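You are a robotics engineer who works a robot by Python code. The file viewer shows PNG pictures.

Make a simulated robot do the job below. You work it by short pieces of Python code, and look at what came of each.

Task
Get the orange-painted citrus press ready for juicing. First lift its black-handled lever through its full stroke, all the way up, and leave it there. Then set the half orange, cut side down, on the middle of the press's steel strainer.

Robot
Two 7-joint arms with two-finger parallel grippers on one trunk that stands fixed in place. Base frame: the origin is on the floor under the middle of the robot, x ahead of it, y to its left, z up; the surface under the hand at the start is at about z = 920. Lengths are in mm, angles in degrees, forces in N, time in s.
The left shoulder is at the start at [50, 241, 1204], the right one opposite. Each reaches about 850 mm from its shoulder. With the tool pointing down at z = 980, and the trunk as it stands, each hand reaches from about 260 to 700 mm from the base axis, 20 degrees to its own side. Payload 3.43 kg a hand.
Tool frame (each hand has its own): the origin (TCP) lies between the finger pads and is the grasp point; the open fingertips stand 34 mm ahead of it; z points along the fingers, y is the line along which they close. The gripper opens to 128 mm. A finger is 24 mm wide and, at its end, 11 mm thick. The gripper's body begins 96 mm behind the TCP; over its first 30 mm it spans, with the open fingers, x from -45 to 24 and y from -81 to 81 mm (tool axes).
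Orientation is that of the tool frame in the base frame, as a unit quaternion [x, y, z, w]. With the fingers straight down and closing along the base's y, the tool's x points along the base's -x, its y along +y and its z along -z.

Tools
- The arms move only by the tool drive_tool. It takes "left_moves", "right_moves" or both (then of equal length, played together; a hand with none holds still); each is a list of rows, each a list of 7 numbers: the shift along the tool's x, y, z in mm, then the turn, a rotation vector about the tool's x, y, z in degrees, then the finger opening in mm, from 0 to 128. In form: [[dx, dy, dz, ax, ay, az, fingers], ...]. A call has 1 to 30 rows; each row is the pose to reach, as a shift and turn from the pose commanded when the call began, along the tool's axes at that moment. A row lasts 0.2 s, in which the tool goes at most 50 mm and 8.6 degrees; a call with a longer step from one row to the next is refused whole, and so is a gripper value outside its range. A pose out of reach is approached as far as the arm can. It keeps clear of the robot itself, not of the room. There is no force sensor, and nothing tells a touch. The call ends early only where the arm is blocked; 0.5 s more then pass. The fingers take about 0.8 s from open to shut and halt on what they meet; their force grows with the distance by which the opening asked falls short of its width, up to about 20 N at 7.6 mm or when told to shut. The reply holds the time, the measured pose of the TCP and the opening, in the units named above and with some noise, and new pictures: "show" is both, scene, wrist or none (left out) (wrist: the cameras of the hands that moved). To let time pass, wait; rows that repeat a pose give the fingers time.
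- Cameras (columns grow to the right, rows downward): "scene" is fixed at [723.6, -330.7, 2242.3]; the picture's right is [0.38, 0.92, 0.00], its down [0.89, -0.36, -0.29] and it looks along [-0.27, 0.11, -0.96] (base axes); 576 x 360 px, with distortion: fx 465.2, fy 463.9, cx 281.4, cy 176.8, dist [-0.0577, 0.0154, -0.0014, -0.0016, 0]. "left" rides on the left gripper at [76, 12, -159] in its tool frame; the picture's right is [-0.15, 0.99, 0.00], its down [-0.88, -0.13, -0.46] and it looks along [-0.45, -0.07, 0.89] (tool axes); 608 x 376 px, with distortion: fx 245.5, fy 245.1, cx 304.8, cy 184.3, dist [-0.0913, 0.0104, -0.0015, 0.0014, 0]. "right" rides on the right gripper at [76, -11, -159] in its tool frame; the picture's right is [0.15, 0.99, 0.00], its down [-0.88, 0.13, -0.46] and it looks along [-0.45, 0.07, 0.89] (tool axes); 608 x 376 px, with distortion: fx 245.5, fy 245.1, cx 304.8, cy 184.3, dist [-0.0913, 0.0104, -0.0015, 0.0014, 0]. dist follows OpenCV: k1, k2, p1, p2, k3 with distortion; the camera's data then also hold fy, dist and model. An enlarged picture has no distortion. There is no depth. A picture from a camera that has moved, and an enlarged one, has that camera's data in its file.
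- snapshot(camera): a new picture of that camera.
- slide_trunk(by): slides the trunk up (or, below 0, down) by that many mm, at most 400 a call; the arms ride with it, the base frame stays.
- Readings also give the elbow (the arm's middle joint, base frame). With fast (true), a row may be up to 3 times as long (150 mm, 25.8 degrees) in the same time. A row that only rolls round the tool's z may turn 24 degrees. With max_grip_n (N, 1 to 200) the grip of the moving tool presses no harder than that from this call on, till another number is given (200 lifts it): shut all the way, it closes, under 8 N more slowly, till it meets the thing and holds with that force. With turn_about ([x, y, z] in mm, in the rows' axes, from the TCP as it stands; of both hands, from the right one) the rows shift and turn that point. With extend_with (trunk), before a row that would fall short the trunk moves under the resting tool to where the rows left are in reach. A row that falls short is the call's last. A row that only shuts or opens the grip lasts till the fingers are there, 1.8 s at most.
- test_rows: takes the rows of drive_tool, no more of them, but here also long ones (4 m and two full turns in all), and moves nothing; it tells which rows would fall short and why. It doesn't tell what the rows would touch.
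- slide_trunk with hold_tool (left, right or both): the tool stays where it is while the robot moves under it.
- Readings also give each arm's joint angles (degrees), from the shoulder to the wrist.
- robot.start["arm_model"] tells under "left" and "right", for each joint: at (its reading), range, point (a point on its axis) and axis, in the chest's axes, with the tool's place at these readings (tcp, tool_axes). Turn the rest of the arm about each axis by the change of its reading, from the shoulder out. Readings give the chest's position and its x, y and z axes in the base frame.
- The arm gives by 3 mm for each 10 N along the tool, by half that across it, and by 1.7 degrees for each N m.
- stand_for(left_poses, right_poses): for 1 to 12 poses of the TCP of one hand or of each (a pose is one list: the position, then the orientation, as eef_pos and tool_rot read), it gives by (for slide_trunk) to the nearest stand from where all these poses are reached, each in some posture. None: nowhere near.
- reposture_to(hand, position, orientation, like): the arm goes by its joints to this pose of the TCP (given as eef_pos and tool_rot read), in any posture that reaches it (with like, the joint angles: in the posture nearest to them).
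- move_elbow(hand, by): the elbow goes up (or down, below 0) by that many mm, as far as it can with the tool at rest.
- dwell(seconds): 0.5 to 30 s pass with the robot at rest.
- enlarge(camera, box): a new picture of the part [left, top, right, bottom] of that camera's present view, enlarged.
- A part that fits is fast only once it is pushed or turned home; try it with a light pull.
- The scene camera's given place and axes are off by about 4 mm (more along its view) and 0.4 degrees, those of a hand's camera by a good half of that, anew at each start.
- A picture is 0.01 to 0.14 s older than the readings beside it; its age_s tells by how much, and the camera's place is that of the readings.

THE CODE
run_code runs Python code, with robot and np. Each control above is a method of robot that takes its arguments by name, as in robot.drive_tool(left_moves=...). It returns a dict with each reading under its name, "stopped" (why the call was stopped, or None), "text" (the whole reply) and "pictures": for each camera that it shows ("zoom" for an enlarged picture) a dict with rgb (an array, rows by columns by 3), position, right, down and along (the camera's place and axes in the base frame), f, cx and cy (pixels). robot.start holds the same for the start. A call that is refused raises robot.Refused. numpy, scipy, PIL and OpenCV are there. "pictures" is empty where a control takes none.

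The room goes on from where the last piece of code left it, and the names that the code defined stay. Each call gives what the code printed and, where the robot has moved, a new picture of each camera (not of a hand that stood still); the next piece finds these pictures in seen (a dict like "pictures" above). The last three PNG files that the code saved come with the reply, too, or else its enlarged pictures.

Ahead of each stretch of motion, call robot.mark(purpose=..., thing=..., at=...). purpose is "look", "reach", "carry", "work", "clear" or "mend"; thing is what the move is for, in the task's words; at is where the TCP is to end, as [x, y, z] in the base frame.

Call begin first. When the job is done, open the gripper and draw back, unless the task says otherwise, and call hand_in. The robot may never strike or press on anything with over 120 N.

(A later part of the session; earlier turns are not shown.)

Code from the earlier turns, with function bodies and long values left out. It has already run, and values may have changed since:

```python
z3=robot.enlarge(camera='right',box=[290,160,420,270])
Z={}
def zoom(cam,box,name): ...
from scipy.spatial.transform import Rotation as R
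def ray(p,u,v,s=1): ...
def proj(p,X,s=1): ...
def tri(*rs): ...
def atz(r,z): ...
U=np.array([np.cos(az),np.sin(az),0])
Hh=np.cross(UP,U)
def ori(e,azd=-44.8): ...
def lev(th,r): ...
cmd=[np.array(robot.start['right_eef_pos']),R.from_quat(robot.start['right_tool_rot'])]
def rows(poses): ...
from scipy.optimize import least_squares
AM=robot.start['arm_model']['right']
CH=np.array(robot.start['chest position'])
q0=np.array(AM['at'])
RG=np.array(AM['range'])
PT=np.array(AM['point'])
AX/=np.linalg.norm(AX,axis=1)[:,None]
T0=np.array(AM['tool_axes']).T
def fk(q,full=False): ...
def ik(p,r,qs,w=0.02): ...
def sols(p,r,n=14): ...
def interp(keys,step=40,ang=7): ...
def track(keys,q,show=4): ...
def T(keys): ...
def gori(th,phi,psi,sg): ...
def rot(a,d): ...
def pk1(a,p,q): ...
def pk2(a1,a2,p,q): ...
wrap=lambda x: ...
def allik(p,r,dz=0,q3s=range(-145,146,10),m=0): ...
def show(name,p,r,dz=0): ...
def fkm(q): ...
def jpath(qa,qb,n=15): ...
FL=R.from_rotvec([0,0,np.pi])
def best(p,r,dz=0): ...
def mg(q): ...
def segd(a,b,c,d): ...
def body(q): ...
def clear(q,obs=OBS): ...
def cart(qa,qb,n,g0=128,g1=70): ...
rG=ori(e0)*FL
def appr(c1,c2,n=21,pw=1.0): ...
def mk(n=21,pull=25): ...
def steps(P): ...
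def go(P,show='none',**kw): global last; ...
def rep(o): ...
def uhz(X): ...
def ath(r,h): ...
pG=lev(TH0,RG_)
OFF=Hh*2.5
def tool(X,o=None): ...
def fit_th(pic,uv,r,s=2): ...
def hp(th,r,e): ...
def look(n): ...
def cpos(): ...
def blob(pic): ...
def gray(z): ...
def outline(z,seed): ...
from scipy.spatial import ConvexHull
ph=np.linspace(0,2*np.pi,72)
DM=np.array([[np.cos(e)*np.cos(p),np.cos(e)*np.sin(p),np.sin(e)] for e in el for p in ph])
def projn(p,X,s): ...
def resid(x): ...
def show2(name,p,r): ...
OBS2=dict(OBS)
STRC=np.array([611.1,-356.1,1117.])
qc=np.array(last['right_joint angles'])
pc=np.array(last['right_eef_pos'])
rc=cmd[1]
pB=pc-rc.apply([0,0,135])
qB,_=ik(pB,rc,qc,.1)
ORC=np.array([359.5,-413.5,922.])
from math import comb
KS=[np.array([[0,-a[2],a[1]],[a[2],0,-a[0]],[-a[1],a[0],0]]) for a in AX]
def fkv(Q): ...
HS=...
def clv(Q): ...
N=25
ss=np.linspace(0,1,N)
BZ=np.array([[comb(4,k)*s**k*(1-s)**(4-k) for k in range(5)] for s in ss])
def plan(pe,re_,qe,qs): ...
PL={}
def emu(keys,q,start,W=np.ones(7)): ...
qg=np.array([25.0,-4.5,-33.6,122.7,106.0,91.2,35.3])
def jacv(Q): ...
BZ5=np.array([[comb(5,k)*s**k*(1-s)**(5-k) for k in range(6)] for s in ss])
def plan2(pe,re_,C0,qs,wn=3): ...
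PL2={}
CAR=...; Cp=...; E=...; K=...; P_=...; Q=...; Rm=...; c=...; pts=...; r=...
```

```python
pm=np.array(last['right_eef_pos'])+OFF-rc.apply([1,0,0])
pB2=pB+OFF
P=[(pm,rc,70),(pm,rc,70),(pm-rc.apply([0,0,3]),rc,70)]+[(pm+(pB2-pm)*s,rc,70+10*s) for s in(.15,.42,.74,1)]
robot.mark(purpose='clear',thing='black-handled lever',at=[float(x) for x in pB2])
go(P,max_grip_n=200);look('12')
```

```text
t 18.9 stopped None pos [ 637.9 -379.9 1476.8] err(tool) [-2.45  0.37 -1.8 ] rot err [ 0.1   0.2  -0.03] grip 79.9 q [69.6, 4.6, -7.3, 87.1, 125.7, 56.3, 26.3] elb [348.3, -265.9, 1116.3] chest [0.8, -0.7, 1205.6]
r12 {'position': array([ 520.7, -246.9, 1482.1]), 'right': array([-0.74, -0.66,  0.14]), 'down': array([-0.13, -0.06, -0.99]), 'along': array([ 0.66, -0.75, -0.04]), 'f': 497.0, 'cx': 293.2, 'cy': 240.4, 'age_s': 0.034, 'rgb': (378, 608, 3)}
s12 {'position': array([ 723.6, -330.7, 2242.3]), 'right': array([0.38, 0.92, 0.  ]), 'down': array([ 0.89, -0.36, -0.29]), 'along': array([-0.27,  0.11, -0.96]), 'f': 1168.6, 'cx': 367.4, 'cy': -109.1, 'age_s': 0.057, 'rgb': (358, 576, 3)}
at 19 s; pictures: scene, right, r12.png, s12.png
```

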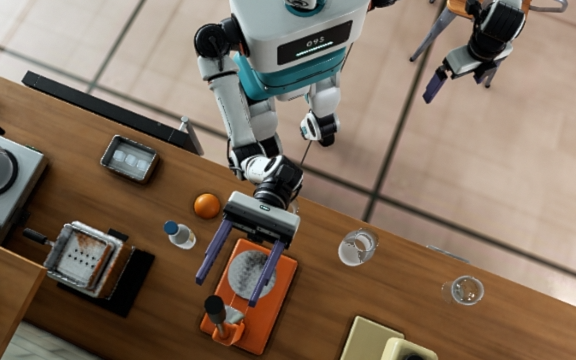

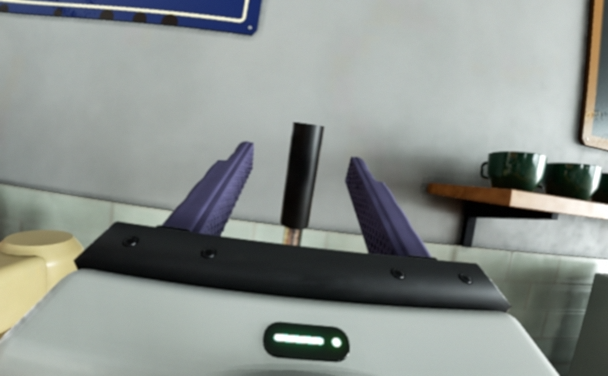

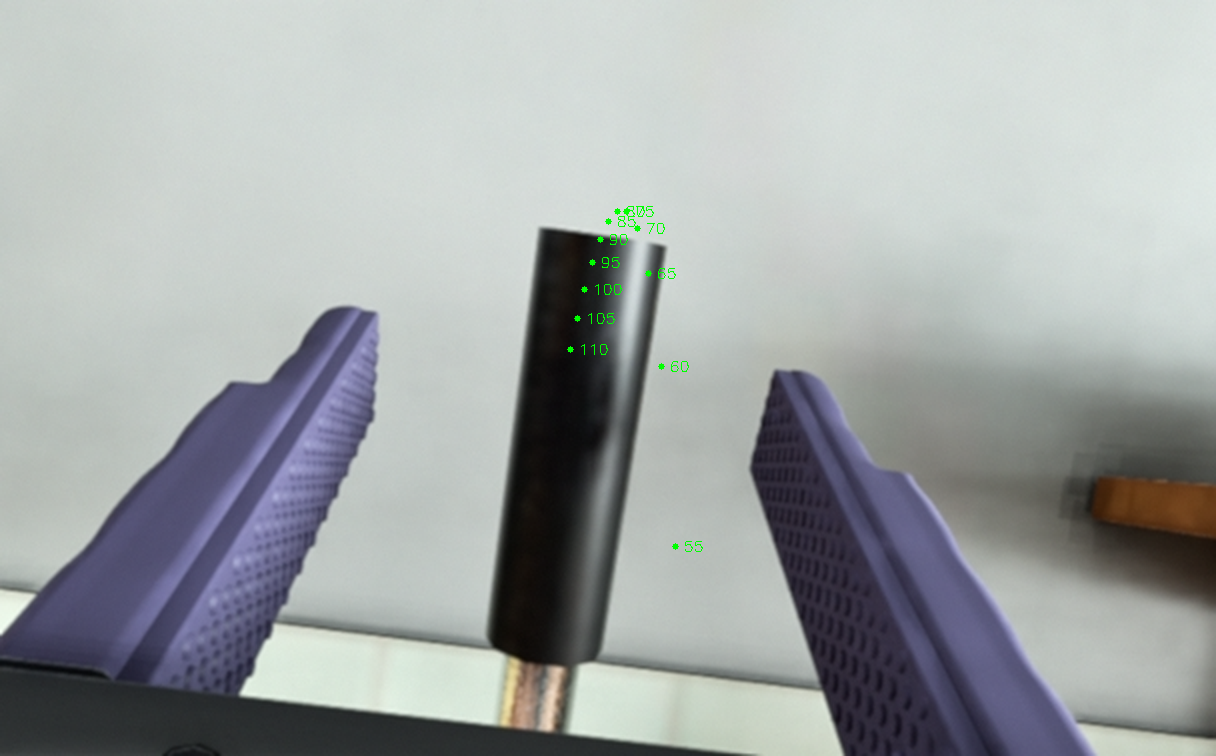

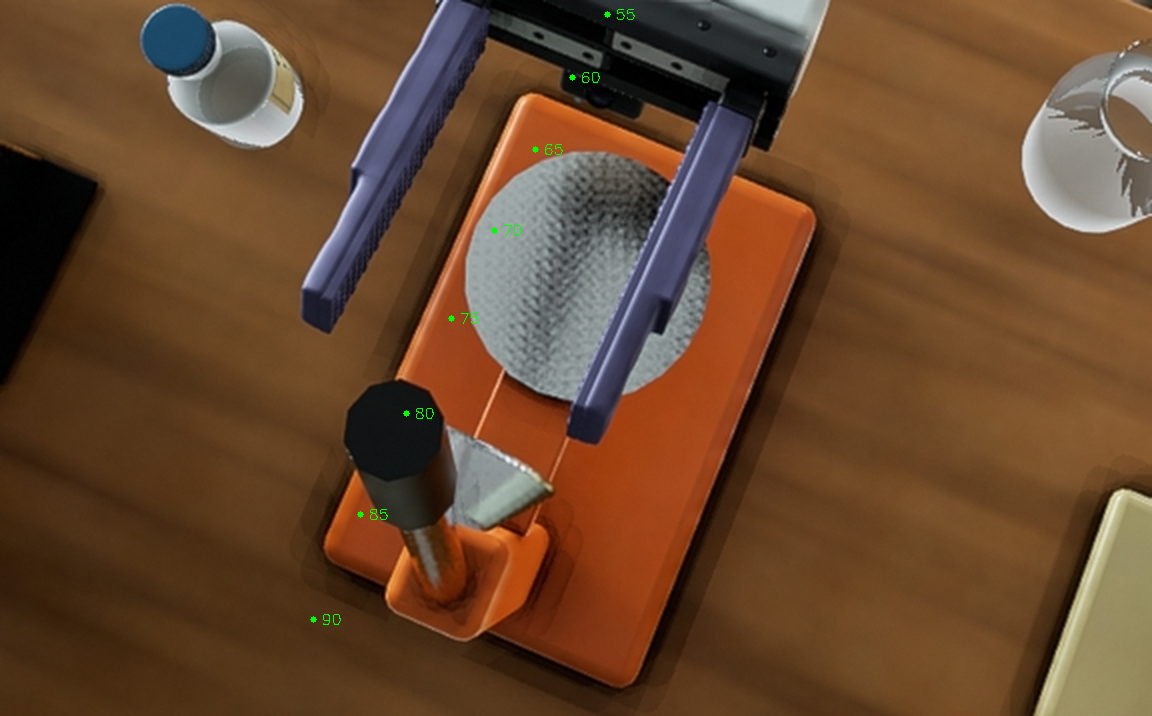

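```python
C2,pH,rO=PL2[-45]
sf=np.linspace(0,1,400);Qf=np.array([[comb(5,k)*s**k*(1-s)**(5-k) for k in range(6)] for s in sf])@C2
Pf,Rf,_=fkv(Qf);Pf=Pf+(cmd[0]-Pf[0])*(1-sf)[:,None]**3;Rf=R.from_matrix(Rf)
w=np.r_[0,np.cumsum(np.maximum(np.linalg.norm(np.diff(Pf,axis=0),axis=1)/45,np.degrees((Rf[:-1].inv()*Rf[1:]).magnitude())/8.3))];print(w[-1])
n=int(np.ceil(w[-1]));idx=[int(np.argmin(abs(w-w[-1]*(i+1)/n))) for i in range(n)]
SW=[(Pf[i],Rf[i],80+22*sf[i]) for i in idx];SW[-1]=(pH,rO,102);print(n,steps(SW))
T(SW[:30])
for j,(p,r,g) in enumerate(SW):
    L=np.array(allik(p,r,0,range(-145,146,5)));c=clv(L)[0];i,k=np.unravel_index(c.argmin(),c.shape)
    print(j,p.round(),Qf[idx[j]].round(),'worst',list(OBS2)[i],c.min().round(),L[k].round(),np.degrees((cmd[1].inv()*r).magnitude()).round())
```

```text
24.87975115418466
25 (np.float64(35.133385154075036), np.float64(8.590273566265246))
every row is in reach
0 [ 625. -369. 1477.] [ 65.   7.  -9.  92. 122.  51.  28.] worst lever 39.0 [  68.  -21.   20.   91.  -70.  -25. -172.] 8.0
1 [ 616. -359. 1475.] [ 61.  11. -11.  95. 120.  45.  31.] worst lever 48.0 [ 142.   31. -145.   94.    2.  -91.  -74.] 17.0
2 [ 611. -351. 1474.] [ 57.  16. -12.  97. 120.  38.  32.] worst lever 53.0 [ 62. -22.  25.  97.  -7.  -7. 121.] 25.0
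3 [ 608. -343. 1472.] [ 55.  21. -13.  98. 120.  31.  34.] worst edge 55.0 [  54.    7.    0.   98.  -56.  -19. -164.] 33.0
4 [ 607. -337. 1468.] [ 53.  26. -13.  99. 122.  24.  35.] worst edge 47.0 [ 52.   7.   5.  99. -23.  -9. 160.] 40.0
5 [ 605. -332. 1463.] [ 52.  32. -13. 100. 123.  18.  36.] worst ctr 43.0 [ 50.  12.   5.  99.  24.  -9. 116.] 48.0
6 [ 603. -329. 1456.] [ 51.  38. -14. 100. 125.  11.  37.] worst ctr 41.0 [ 50.  12.  10. 100.  64. -18.  74.] 56.0
7 [ 599. -327. 1446.] [ 50.  45. -15. 100. 127.   4.  38.] worst ctr 41.0 [ 49.  18.  10. 100.  74. -24.  68.] 63.0
8 [ 594. -327. 1434.] [ 49.  52. -15. 100. 128.  -2.  40.] worst ctr 43.0 [ 49.  18.  15. 100.  77. -36.  63.] 71.0
9 [ 587. -329. 1419.] [ 49.  59. -16. 101. 130.  -8.  42.] worst tray 46.0 [ 46.  49.  -5. 101. 101. -18.  63.] 78.0
10 [ 578. -332. 1400.] [ 48.  66. -18. 101. 131. -14.  44.] worst tray 42.0 [ 44.  50.   0. 101.  99. -29.  63.] 85.0
11 [ 568. -336. 1380.] [ 48.  73. -19. 102. 131. -19.  46.] worst tray 38.0 [ 42.  51.   5. 103.  96. -40.  65.] 92.0
12 [ 556. -340. 1355.] [ 47.  80. -21. 104. 131. -23.  49.] worst tray 35.0 [ 41.  50.  10. 104.  92. -52.  67.] 98.0
13 [ 544. -346. 1329.] [ 46.  86. -22. 106. 130. -27.  52.] worst tray 32.0 [ 41.  48.  15. 106.  87. -65.  69.] 104.0
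14 [ 528. -351. 1299.] [ 45.  92. -23. 108. 129. -31.  55.] worst tray 34.0 [ 42.  44.  20. 108.  81. -80.  71.] 111.0
15 [ 513. -356. 1271.] [ 44.  97. -24. 111. 127. -34.  58.] worst tray 27.0 [ 38.  49.  20. 111.  82. -83.  73.] 117.0
16 [ 494. -360. 1241.] [ 42. 103. -24. 114. 124. -37.  62.] worst tray 29.0 [ 34.  55.  20. 114.  84. -85.  75.] 123.0
17 [ 475. -363. 1212.] [ 39. 107. -23. 117. 122. -40.  65.] worst tray 39.0 [  42.   39.   25.  117.   71. -111.   73.] 130.0
18 [ 455. -365. 1185.] [ 36. 112. -22. 120. 119. -43.  68.] worst bottle 75.0 [ 118.  -22.   90.  120.  -73. -113.  -40.] 136.0
19 [ 435. -368. 1159.] [ 32. 116. -20. 123. 116. -46.  71.] worst tray 27.0 [  31.   56.   20.  123.   79. -108.   79.] 144.0
20 [ 417. -372. 1135.] [ 27. 119. -18. 126. 113. -48.  74.] worst bottle 62.0 [165.  -8. 135. 126.  69.  50. 141.] 151.0
21 [ 399. -378. 1113.] [ 22. 123. -15. 128. 110. -51.  77.] worst bottle 60.0 [168.  -7. 140. 128.  59.  40. 146.] 158.0
22 [ 384. -387. 1092.] [ 16. 126. -12. 130. 107. -53.  80.] worst bottle 60.0 [-61.  88.  85. 130.  88. -90.  85.] 165.0
23 [ 371. -399. 1071.] [  9. 130. -10. 131. 103. -55.  83.] worst bottle 62.0 [-65.  90.  85. 131.  85. -96.  86.] 173.0
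24 [ 360. -414. 1050.] [  2. 133.  -8. 132.  99. -56.  87.] worst bottle 66.0 [ -65.   92.   80.  132.   80. -100.   86.] 180.0
at 19 s; pictures: scene
```

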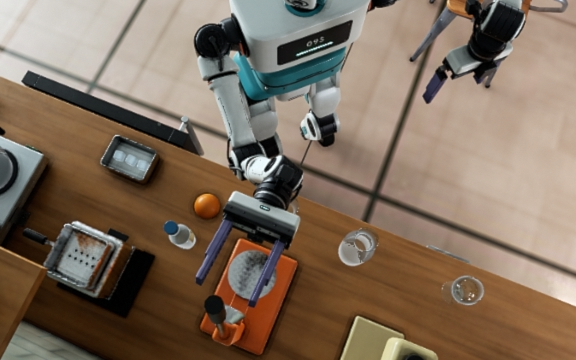

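```python
def rows(poses):
    p0,r0=cmd;out=[];pv=np.zeros(3)
    for p,r,g in poses:
        v=(r0.inv()*r).as_rotvec(degrees=True);a=np.linalg.norm(v)
        if a>90:
            v2=v*(a-360)/a
            if np.linalg.norm(v2-pv)<np.linalg.norm(v-pv):v=v2
        pv=v;out.append([*map(float,r0.inv().apply(p-p0)),*map(float,v),float(g)])
    return out
n=26;idx=[int(np.argmin(abs(w-w[-1]*(i+1)/n))) for i in range(n)]
SW=[(Pf[i],Rf[i],80+22*sf[i]) for i in idx];SW[-1]=(pH,rO,102);print(steps(SW),rows(SW)[-2:])
if 'every row' in T(SW+[(ORC+[0,0,38],rO,100)]+[(ORC+[20,30,200],rO,0),(STRC+[-70,60,85],rO,0),(STRC+[0,0,38],rO,0)]):
    robot.mark(purpose='reach',thing='half orange',at=[float(x) for x in pH])
    go(SW)
    zoom('right',[200,70,420,250],'r13');zoom('scene',[160,160,280,260],'s13')
```

```text
(np.float64(35.11082700368964), np.float64(8.321359996661785)) [[-300.86317038510214, 201.91179282585307, -328.5061901942768, 127.39519686593128, 5.228875326816553, -116.48127805841068, 101.17293233082707], [-321.05403594667894, 220.38225513790337, -334.79327251288976, 131.69349274084456, -0.2891667230759721, -122.59148278990585, 102.0]]
every row is in reach
t 24.8 stopped None pos [ 358.6 -412.  1049.7] err(tool) [ 1.7   0.42 -0.3 ] rot err [ 0.12  0.13 -0.01] grip 104.9 q [3.8, 123.5, -4.2, 132.1, 94.7, -66.5, 87.9] elb [59.5, -501.4, 1374.0] chest [1.6, -0.3, 1203.9]
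r13 {'position': array([ 260.3, -330.6, 1174.1]), 'right': array([ 0.6 ,  0.8 , -0.05]), 'down': array([ 0.57, -0.38,  0.73]), 'along': array([ 0.56, -0.47, -0.68]), 'f': 497.0, 'cx': 293.2, 'cy': 240.4, 'age_s': 0.023, 'rgb': (378, 608, 3)}
s13 {'position': array([ 723.6, -330.7, 2242.3]), 'right': array([0.38, 0.92, 0.  ]), 'down': array([ 0.89, -0.36, -0.29]), 'along': array([-0.27,  0.11, -0.96]), 'f': 1654.8, 'cx': 507.3, 'cy': 59.8, 'age_s': 0.112, 'rgb': (358, 576, 3)}
at 25 s; pictures: scene, right, r13.png, s13.png
```

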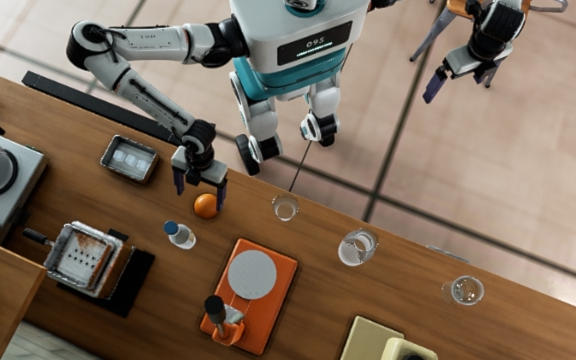

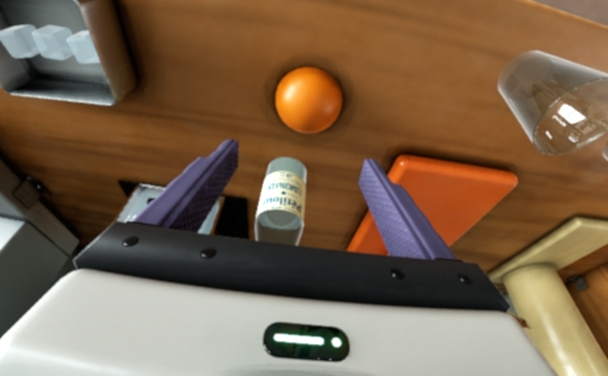

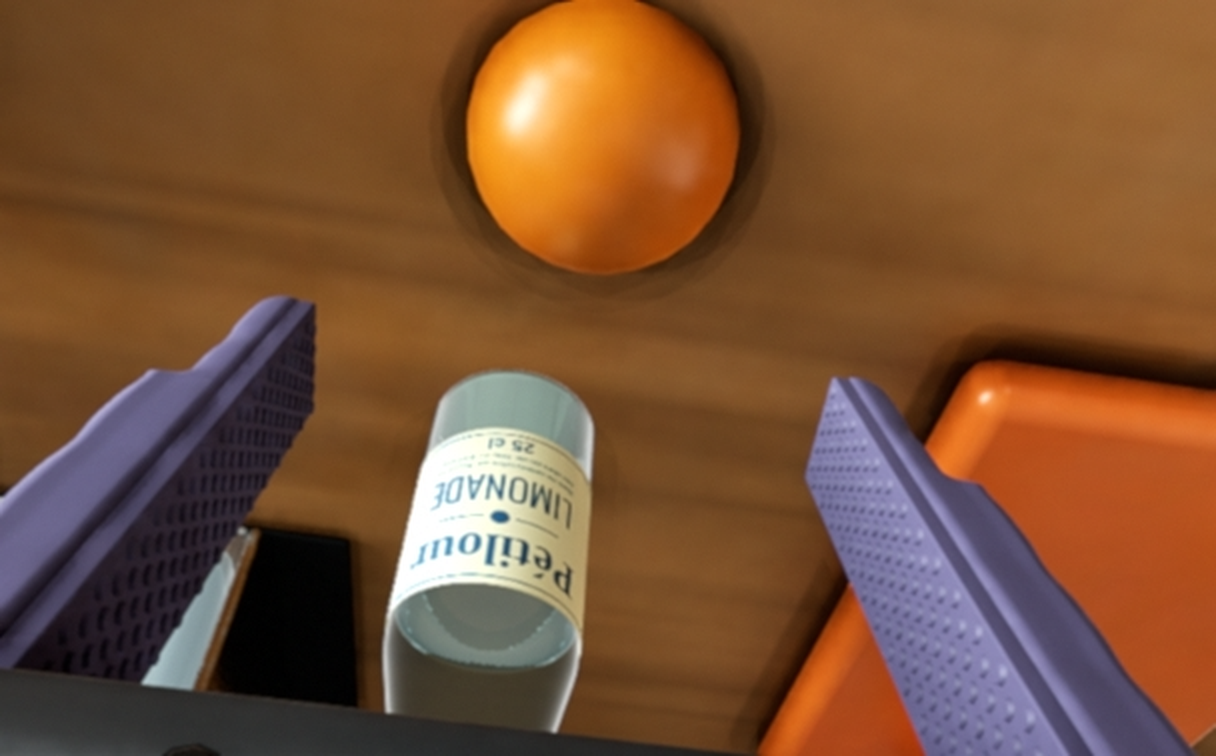

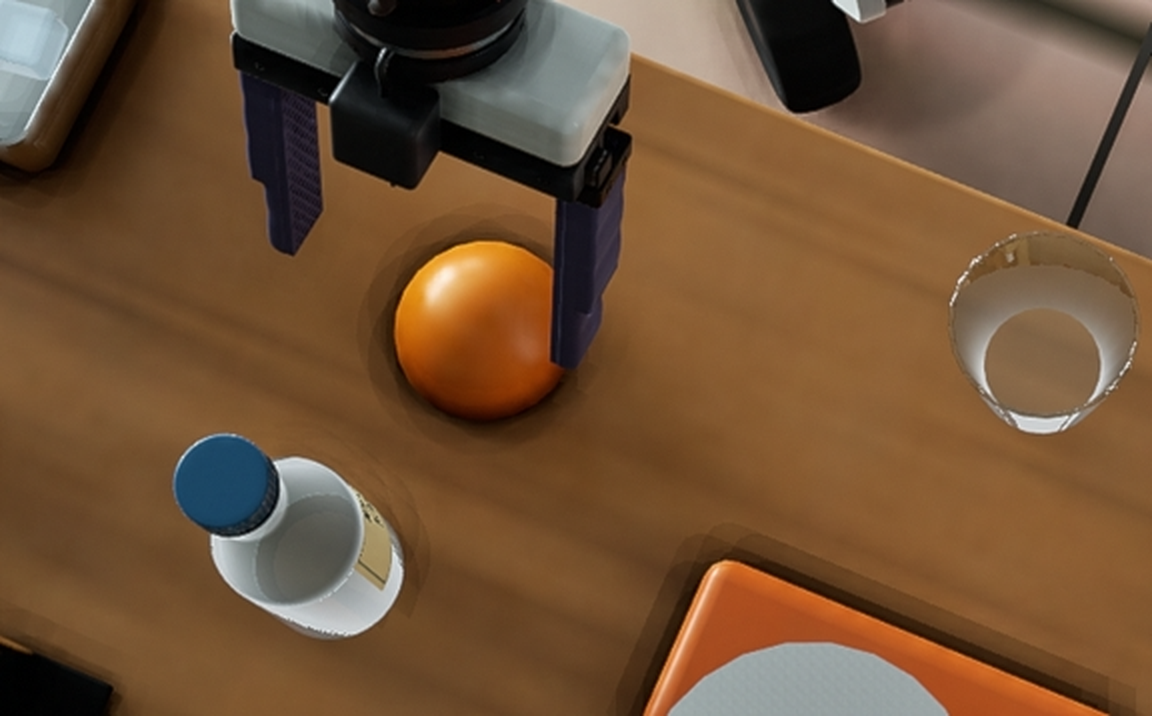

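```python
zoom('right',[255,55,365,145],'r14');zoom('scene',[215,238,290,312],'s14');zoom('left',[0,215,90,325],'l14')
```

```text
r14 {'position': array([ 260.3, -330.6, 1174.1]), 'right': array([ 0.6 ,  0.8 , -0.05]), 'down': array([ 0.57, -0.38,  0.73]), 'along': array([ 0.56, -0.47, -0.68]), 'f': 988.1, 'cx': 282.8, 'cy': 536.3, 'age_s': 0.023, 'rgb': (378, 608, 3)}
s14 {'position': array([ 723.6, -330.7, 2242.3]), 'right': array([0.38, 0.92, 0.  ]), 'down': array([ 0.89, -0.36, -0.29]), 'along': array([-0.27,  0.11, -0.96]), 'f': 2223.5, 'cx': 426.7, 'cy': -294.0, 'age_s': 0.112, 'rgb': (358, 576, 3)}
l14 {'position': array([ 329. ,  250.9, 1441.1]), 'right': array([0.15, 0.99, 0.  ]), 'down': array([ 0.88, -0.13,  0.46]), 'along': array([ 0.45, -0.06, -0.89]), 'f': 664.3, 'cx': 1056.5, 'cy': -91.3, 'age_s': 0.044, 'rgb': (378, 608, 3)}
at 25 s; pictures: r14.png, s14.png, l14.png
```

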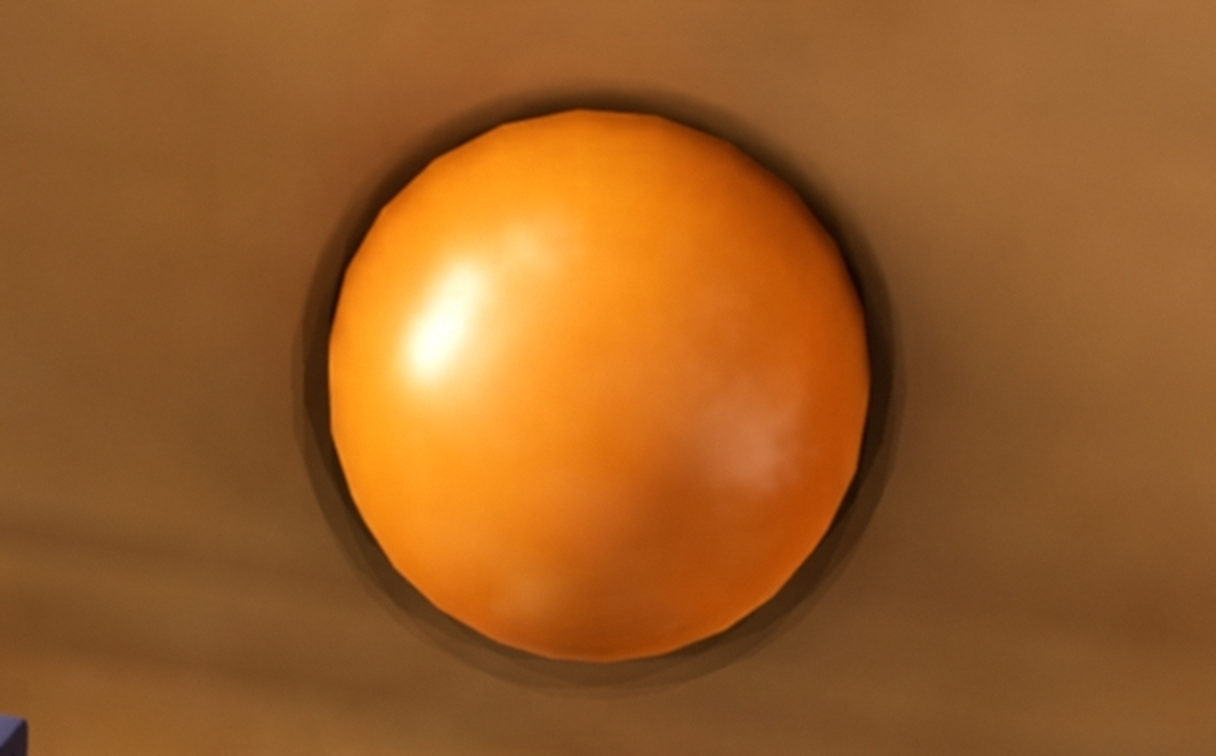

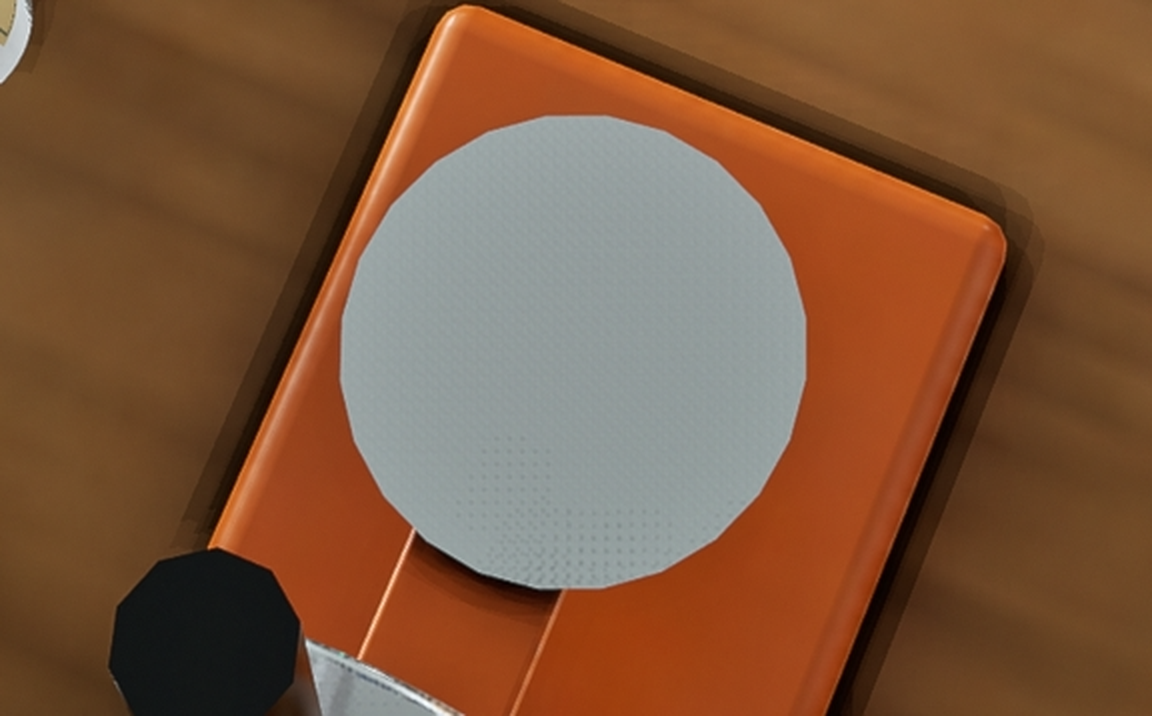

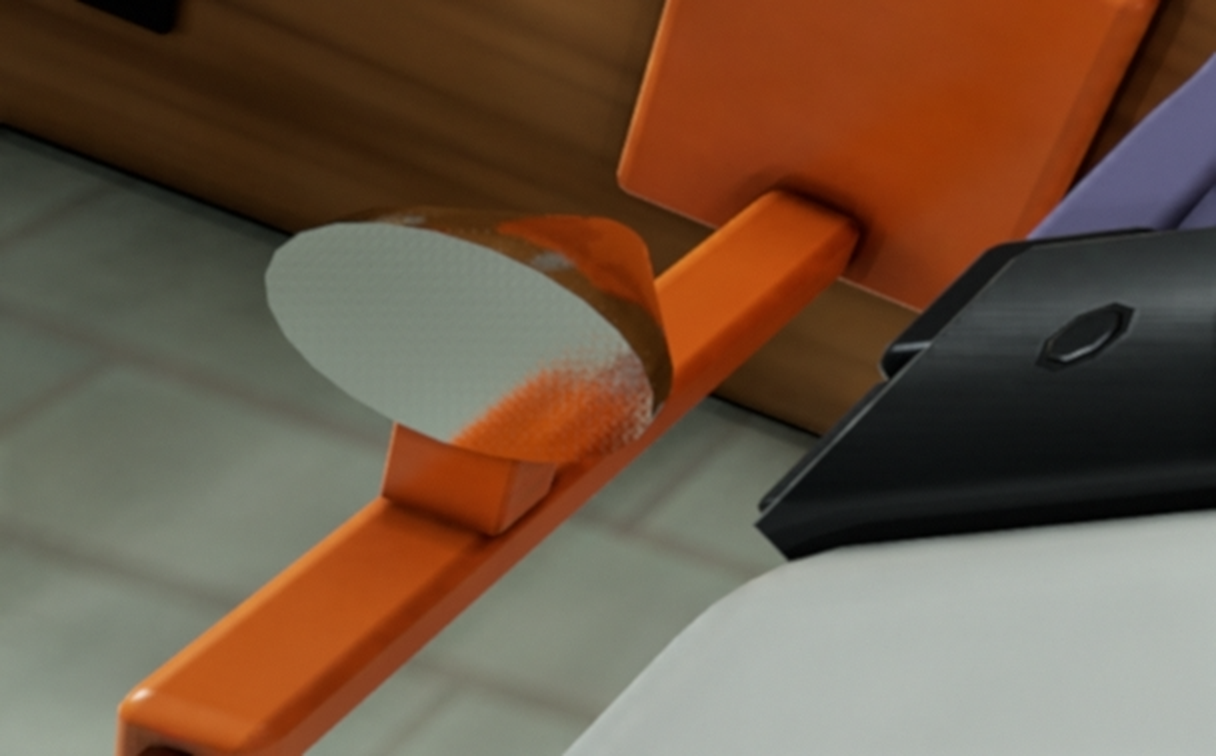

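```python
Z['z3']=z3['pictures']['zoom']
CAMI=lambda n:{'s':0,'l':1,'r':2,'z':2}[n[0]]
def corr(n,x):
    p=dict(Z[n]);d=x[6*CAMI(n):6*CAMI(n)+6];M=np.array([p['right'],p['down'],p['along']]).T
    p['position']=p['position']+M@d[:3];M=M@R.from_rotvec(d[3:],degrees=True).as_matrix();p['right'],p['down'],p['along']=M.T;return p
sc_=lambda n:1 if n=='z3' else 2
PTS=[([462,-207,1163],[('s2',634,95),('l1',319,84),('r2',587,645),('r3',540,596)]),
     ([440,-600,932],[('s3',84,680),('z3',73,220),('r13',350,540),('s13',112,688)]),
     ([672,-415,1531],[('s14',205,640),('r12',602,237)])]
p13=np.array(last['right_eef_pos']);r13=R.from_quat(last['right_tool_rot']);g13=last['right_grip_width']/2
FT=[('r13',1,-1,315,305),('r13',-1,-1,314,410),('r13',1,1,833,378),('r13',-1,1,806,472),('s13',1,-1,322,212),('s13',-1,-1,294,254),('s13',-1,1,551,358)]
DO=[('s3',[(552,123),(665,230),(550,347),(438,235),(471,155),(632,156),(631,315),(471,313)]),
    ('l2',[(325,141),(221,218),(499,288),(412,346),(300,320),(440,192),(255,157),(480,326),(243,273)]),
    ('z3',[(305,160),(358,210),(320,195),(320,125),(355,109),(392,200)]),
    ('r14',[(580,109),(730,142),(835,238),(870,385),(833,525),(735,625),(600,662),(440,608),(350,490),(329,370),(383,207),(503,124)])]
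SO=[('s14',[(575,115),(806,350),(575,589),(341,350),(718,160),(760,502),(384,495),(390,200)]),
    ('l14',[(265,275),(300,232),(380,222),(480,248),(580,300),(640,365),(652,410),(610,455),(540,462),(400,425),(300,350)]),
    ('r2',[(444,370),(470,335),(460,405),(520,440),(787,408),(765,372),(760,447),(700,462)])]
CI=np.c_[np.cos(ph),np.sin(ph),0*ph]
SIG=np.array([4,4,7,.4,.4,.4]+[2.3,2.3,2.3,.25,.25,.25]*2)*.8
def res2(x):
    out=list(x[:18]/SIG);C={n:corr(n,x) for n in Z};k=18
    mm=lambda n,X:np.linalg.norm(X-C[n]['position'])/C[n]['f']/sc_(n)
    for X0,ob in PTS:
        X=x[k:k+3];k+=3
        for n,u,v in ob:out+=list((proj(C[n],X,sc_(n))-[u,v])*mm(n,X)/1.)
    a,tz=x[k:k+2];k+=2;out+=[(tz-34)/1.]
    for n,sx,sy,u,v in FT:
        X=p13+r13.apply([sx*a,sy*g13,tz]);out+=list((proj(C[n],X,2)-[u,v])*mm(n,X)/(.7 if n[0]=='r' else 1.5))
    d=x[k:k+5];k+=5
    for n,pts in DO:
        Hq=ConvexHull(projn(C[n],d[:3]+DM*[d[3],d[3],d[4]],sc_(n))).equations
        out+=[(Hq[:,:2]@np.array(q)+Hq[:,2]).max()*mm(n,d[:3])/1. for q in pts]
    d=x[k:k+4]
    for n,pts in SO:
        Hq=ConvexHull(projn(C[n],d[:3]+CI*d[3],2)).equations
        out+=[(Hq[:,:2]@np.array(q)+Hq[:,2]).max()*mm(n,d[:3])/(1.5 if n=='r2' else 1) for q in pts]
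    return np.array(out)
x0=np.r_[np.zeros(18),np.ravel([p[0] for p in PTS]),11,34,360,-413,922,37,34,611,-356,1117,58]
sB=least_squares(res2,x0,loss='soft_l1');xB=sB.x;sd=np.sqrt(np.diag(np.linalg.inv(sB.jac.T@sB.jac)))
print(xB[:18].reshape(3,6),xB[18:27],xB[27:29]);print('orange',xB[29:34],sd[29:34]);print('strainer',xB[34:],sd[34:]);print(np.round(sB.fun[18:],1))
```

```text
[[-1.67  1.05  5.77 -0.25  0.11 -0.03]
 [-0.28  0.21  1.03  0.   -0.03 -0.16]
 [ 3.64  1.14  2.32  0.44 -0.01  0.11]] [ 464.83 -210.94 1161.18  443.24 -599.73  920.2   672.47 -417.98 1528.58] [11.06 33.33]
orange [ 363.58 -414.42  920.58   36.96   33.83] [0.6  0.63 1.22 0.26 1.21]
strainer [ 613.47 -359.5  1119.81   57.63] [1.   0.94 0.91 0.28]
[-0.3 -0.  -0.1  0.2 -0.5  0.1 -0.1  0.4  0.2  0.3  0.  -0.8  0.   0.8
  0.1 -0.2 -0.3 -0.2 -0.3 -0.  -0.7  0.9  0.3  0.4 -0.6 -0.3  0.2 -0.1
  0.7  0.8 -0.1  0.7  0.4 -0.6  0.7 -0.3 -0.2  0.1 -0.3  0.3 -0.7  0.7
 -0.9 -0.1 -0.1  1.4  0.8  0.7 -0.3  2.6 -1.  -0.7 -1.1  0.2  0.1  0.4
  0.   0.1 -0.  -0.2 -0.1 -0.6 -0.1  0.1  0.1  0.  -0.1 -0.3  0.2  0.
 -0.2 -0.4 -0.3 -0.2  0.4  1.4  0.1  1.4 -0.5  1.   0.9 -1.1 -0.6 -0.9
  0.2  0.7  0.1  0.3 -2.1 -0.4  0.1  0.2  0.3 -0.3 -0.1  0.4  0.1]
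at 25 s; pictures: none, as the robot has not moved
```

```python
ORC=np.array([363.6,-414.4,920.5]);STRC=np.array([613.5,-359.5,1119.8])
GO=-rO.apply([0,0,40.0]);pO=ORC+GO;print(pO)
bias=cmd[0]-np.array(last['right_eef_pos']);print(bias)
a=cmd[0].copy();b=pO+bias*.6
P=[(a+(b-a)*s,rO,100) for s in(.2,.5,.76,.93,1)]
robot.mark(purpose='reach',thing='half orange',at=[float(x) for x in pO])
go(P);print(np.array(last['right_eef_pos'])-pO)
zoom('right',[210,90,400,240],'r15');zoom('scene',[170,170,250,240],'s15');zoom('left',[0,95,90,175],'l15')
```

```text
[ 353.93 -404.73  958.09]
[ 0.9 -1.5  0.3]
t 26.1 stopped None pos [ 353.5 -403.7  959.3] err(tool) [ 1.57  0.68 -1.67] rot err [ 0.08  0.03 -0.01] grip 99.8 q [-14.1, 118.8, -4.1, 135.4, 74.3, -59.4, 103.1] elb [105.0, -514.8, 1341.9] chest [0.4, -1.0, 1203.1]
[-0.43  1.03  1.21]
r15 {'position': array([ 255.2, -322.4, 1083.3]), 'right': array([ 0.6 ,  0.8 , -0.05]), 'down': array([ 0.57, -0.38,  0.73]), 'along': array([ 0.56, -0.47, -0.68]), 'f': 601.8, 'cx': 304.1, 'cy': 237.7, 'age_s': 0.045, 'rgb': (378, 608, 3)}
s15 {'position': array([ 723.6, -330.7, 2242.3]), 'right': array([0.38, 0.92, 0.  ]), 'down': array([ 0.89, -0.36, -0.29]), 'along': array([-0.27,  0.11, -0.96]), 'f': 2367.2, 'cx': 652.2, 'cy': 34.5, 'age_s': 0.067, 'rgb': (358, 576, 3)}
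l15 {'position': array([ 328.8,  250.9, 1441. ]), 'right': array([0.15, 0.99, 0.  ]), 'down': array([ 0.88, -0.13,  0.46]), 'along': array([ 0.45, -0.06, -0.89]), 'f': 966.9, 'cx': 1480.4, 'cy': 416.0, 'age_s': 0.033, 'rgb': (378, 608, 3)}
at 26 s; pictures: scene, right, r15.png, s15.png, l15.png
```

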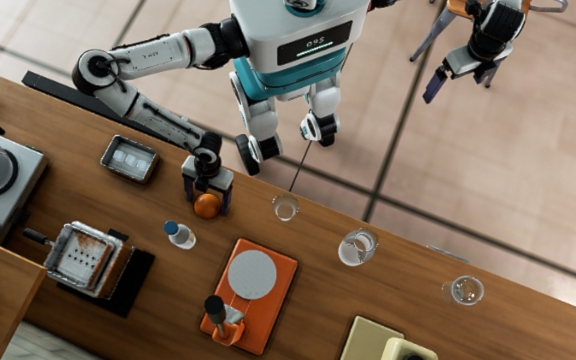

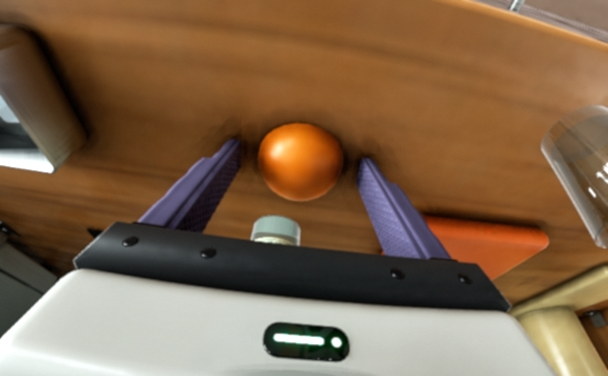

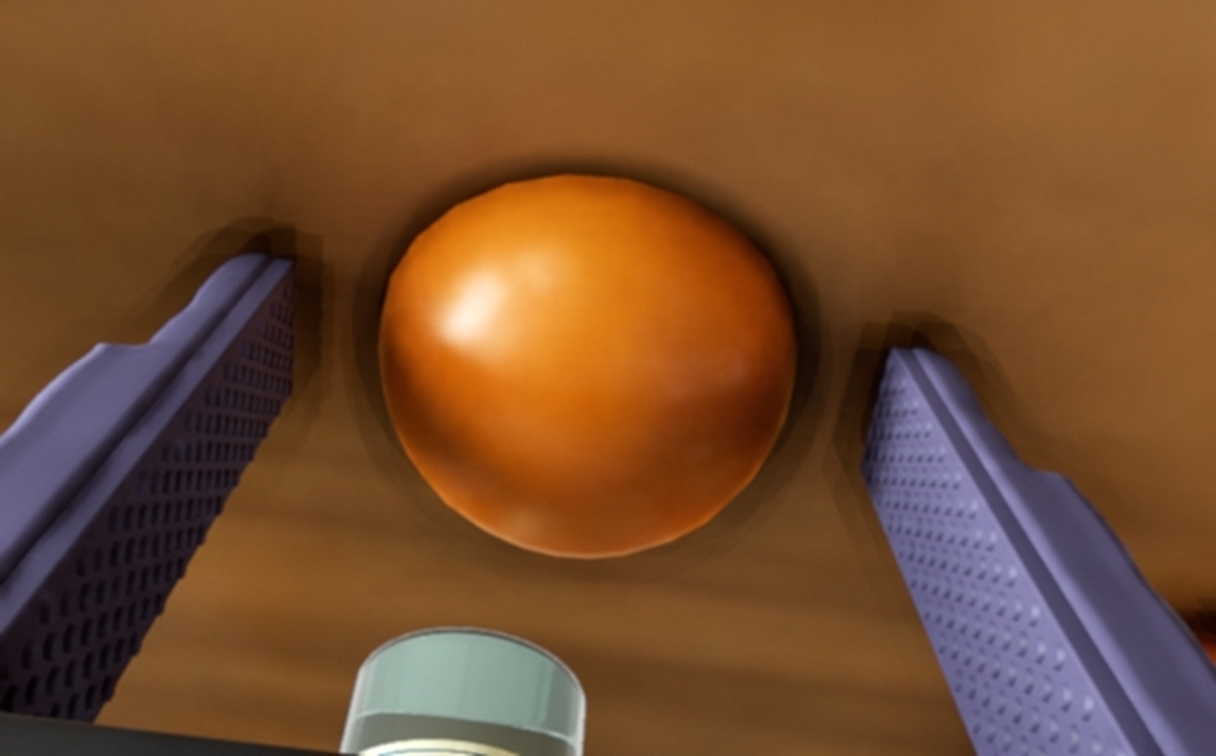

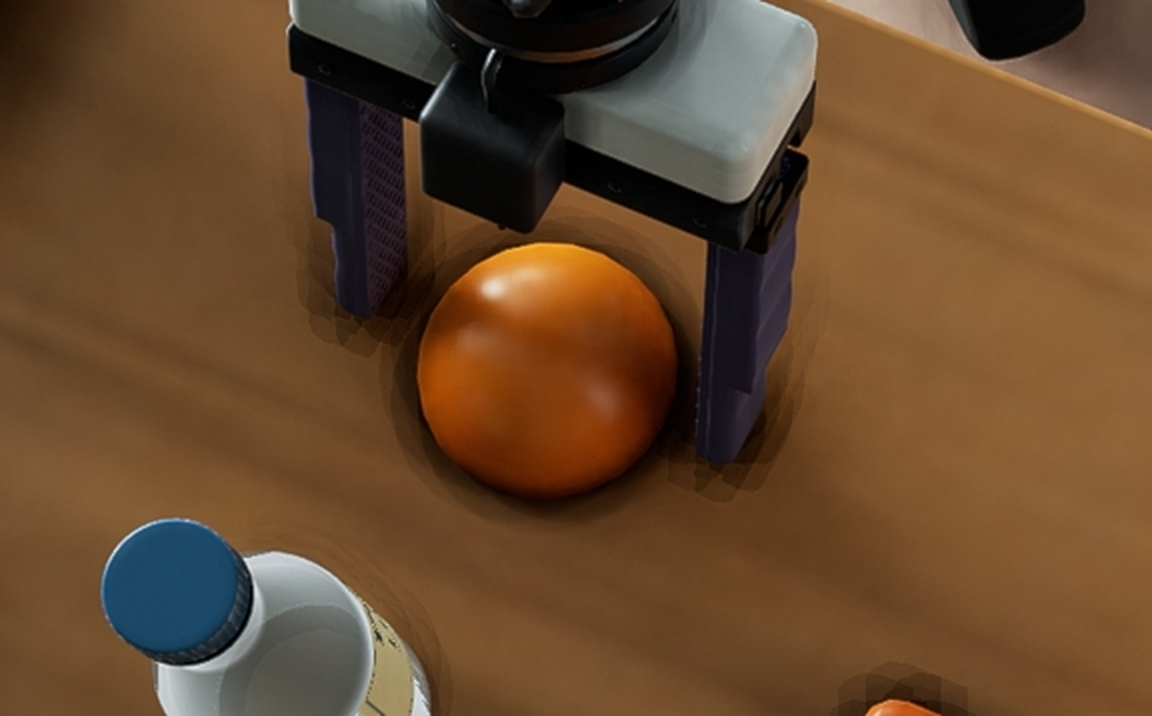

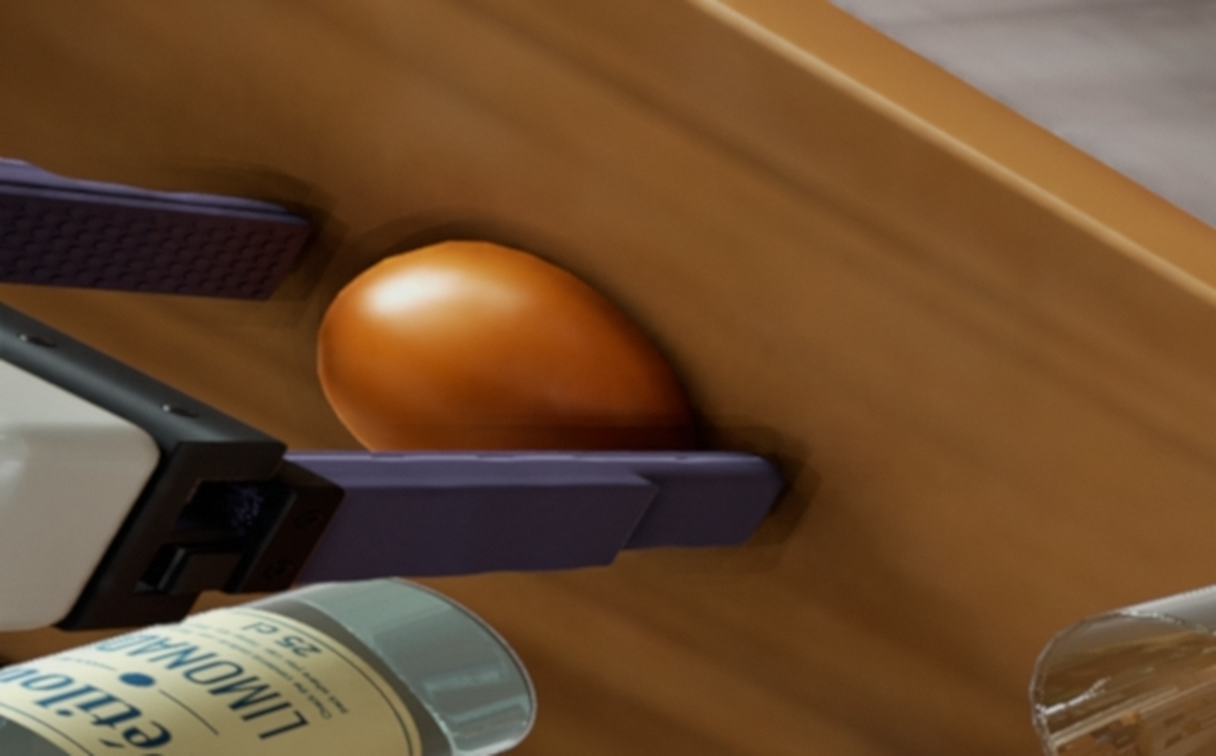

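```python
c0=cmd[0]+np.array([.3,-.3,-.8])
robot.mark(purpose='reach',thing='half orange',at=[float(x) for x in pO])
go([(c0,rO,0)],max_grip_n=12)
pGrip=np.array(last['right_eef_pos'])
if 66<last['right_grip_width']<76:
    pe=STRC+(pGrip-ORC)+[0,0,22]
    Cb=np.array([c0,c0+[0,0,170]-U*10,pe-U*80-Hh*95+[0,0,70],pe])
    tt=np.linspace(0,1,300);Pc=np.array([[comb(3,k)*s**k*(1-s)**(3-k) for k in range(4)] for s in tt])@Cb
    al=np.r_[0,np.cumsum(np.linalg.norm(np.diff(Pc,axis=0),axis=1))];print(al[-1])
    at_=lambda d:Pc[np.argmin(abs(al-d))]
    robot.mark(purpose='carry',thing='half orange',at=[float(x) for x in STRC+(pGrip-ORC)])
    go([(at_(d),rO,0) for d in(8,25,45)])
    zoom('right',[210,90,400,240],'r16');zoom('left',[0,95,90,175],'l16')
```

```text
t 28.1 stopped None pos [ 354.7 -404.6  957.9] err(tool) [ 0.78  0.89 -0.74] rot err [ 0.08  0.03 -0.01] grip 66.5 q [-14.2, 118.6, -4.3, 135.1, 74.1, -59.3, 102.8] elb [106.0, -513.6, 1342.5] chest [0.4, -0.9, 1203.1]
413.9238789960714
t 29.2 stopped None pos [ 356.3 -404.1 1003.1] err(tool) [-0.92 -0.47 -0.59] rot err [ 0.03  0.03 -0.26] grip 65.6 q [-5.1, 121.2, -4.2, 134.8, 84.5, -62.3, 96.3] elb [84.1, -507.3, 1361.8] chest [0.5, -1.0, 1203.1]
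r16 {'position': array([ 258.8, -322.4, 1127. ]), 'right': array([ 0.6 ,  0.8 , -0.05]), 'down': array([ 0.57, -0.38,  0.73]), 'along': array([ 0.56, -0.47, -0.68]), 'f': 601.8, 'cx': 304.1, 'cy': 237.7, 'age_s': 0.039, 'rgb': (378, 608, 3)}
l16 {'position': array([ 329. ,  250.8, 1441.1]), 'right': array([0.15, 0.99, 0.  ]), 'down': array([ 0.88, -0.13,  0.46]), 'along': array([ 0.45, -0.06, -0.89]), 'f': 966.9, 'cx': 1480.4, 'cy': 416.0, 'age_s': 0.028, 'rgb': (378, 608, 3)}
at 29 s; pictures: scene, right, r16.png, l16.png
```

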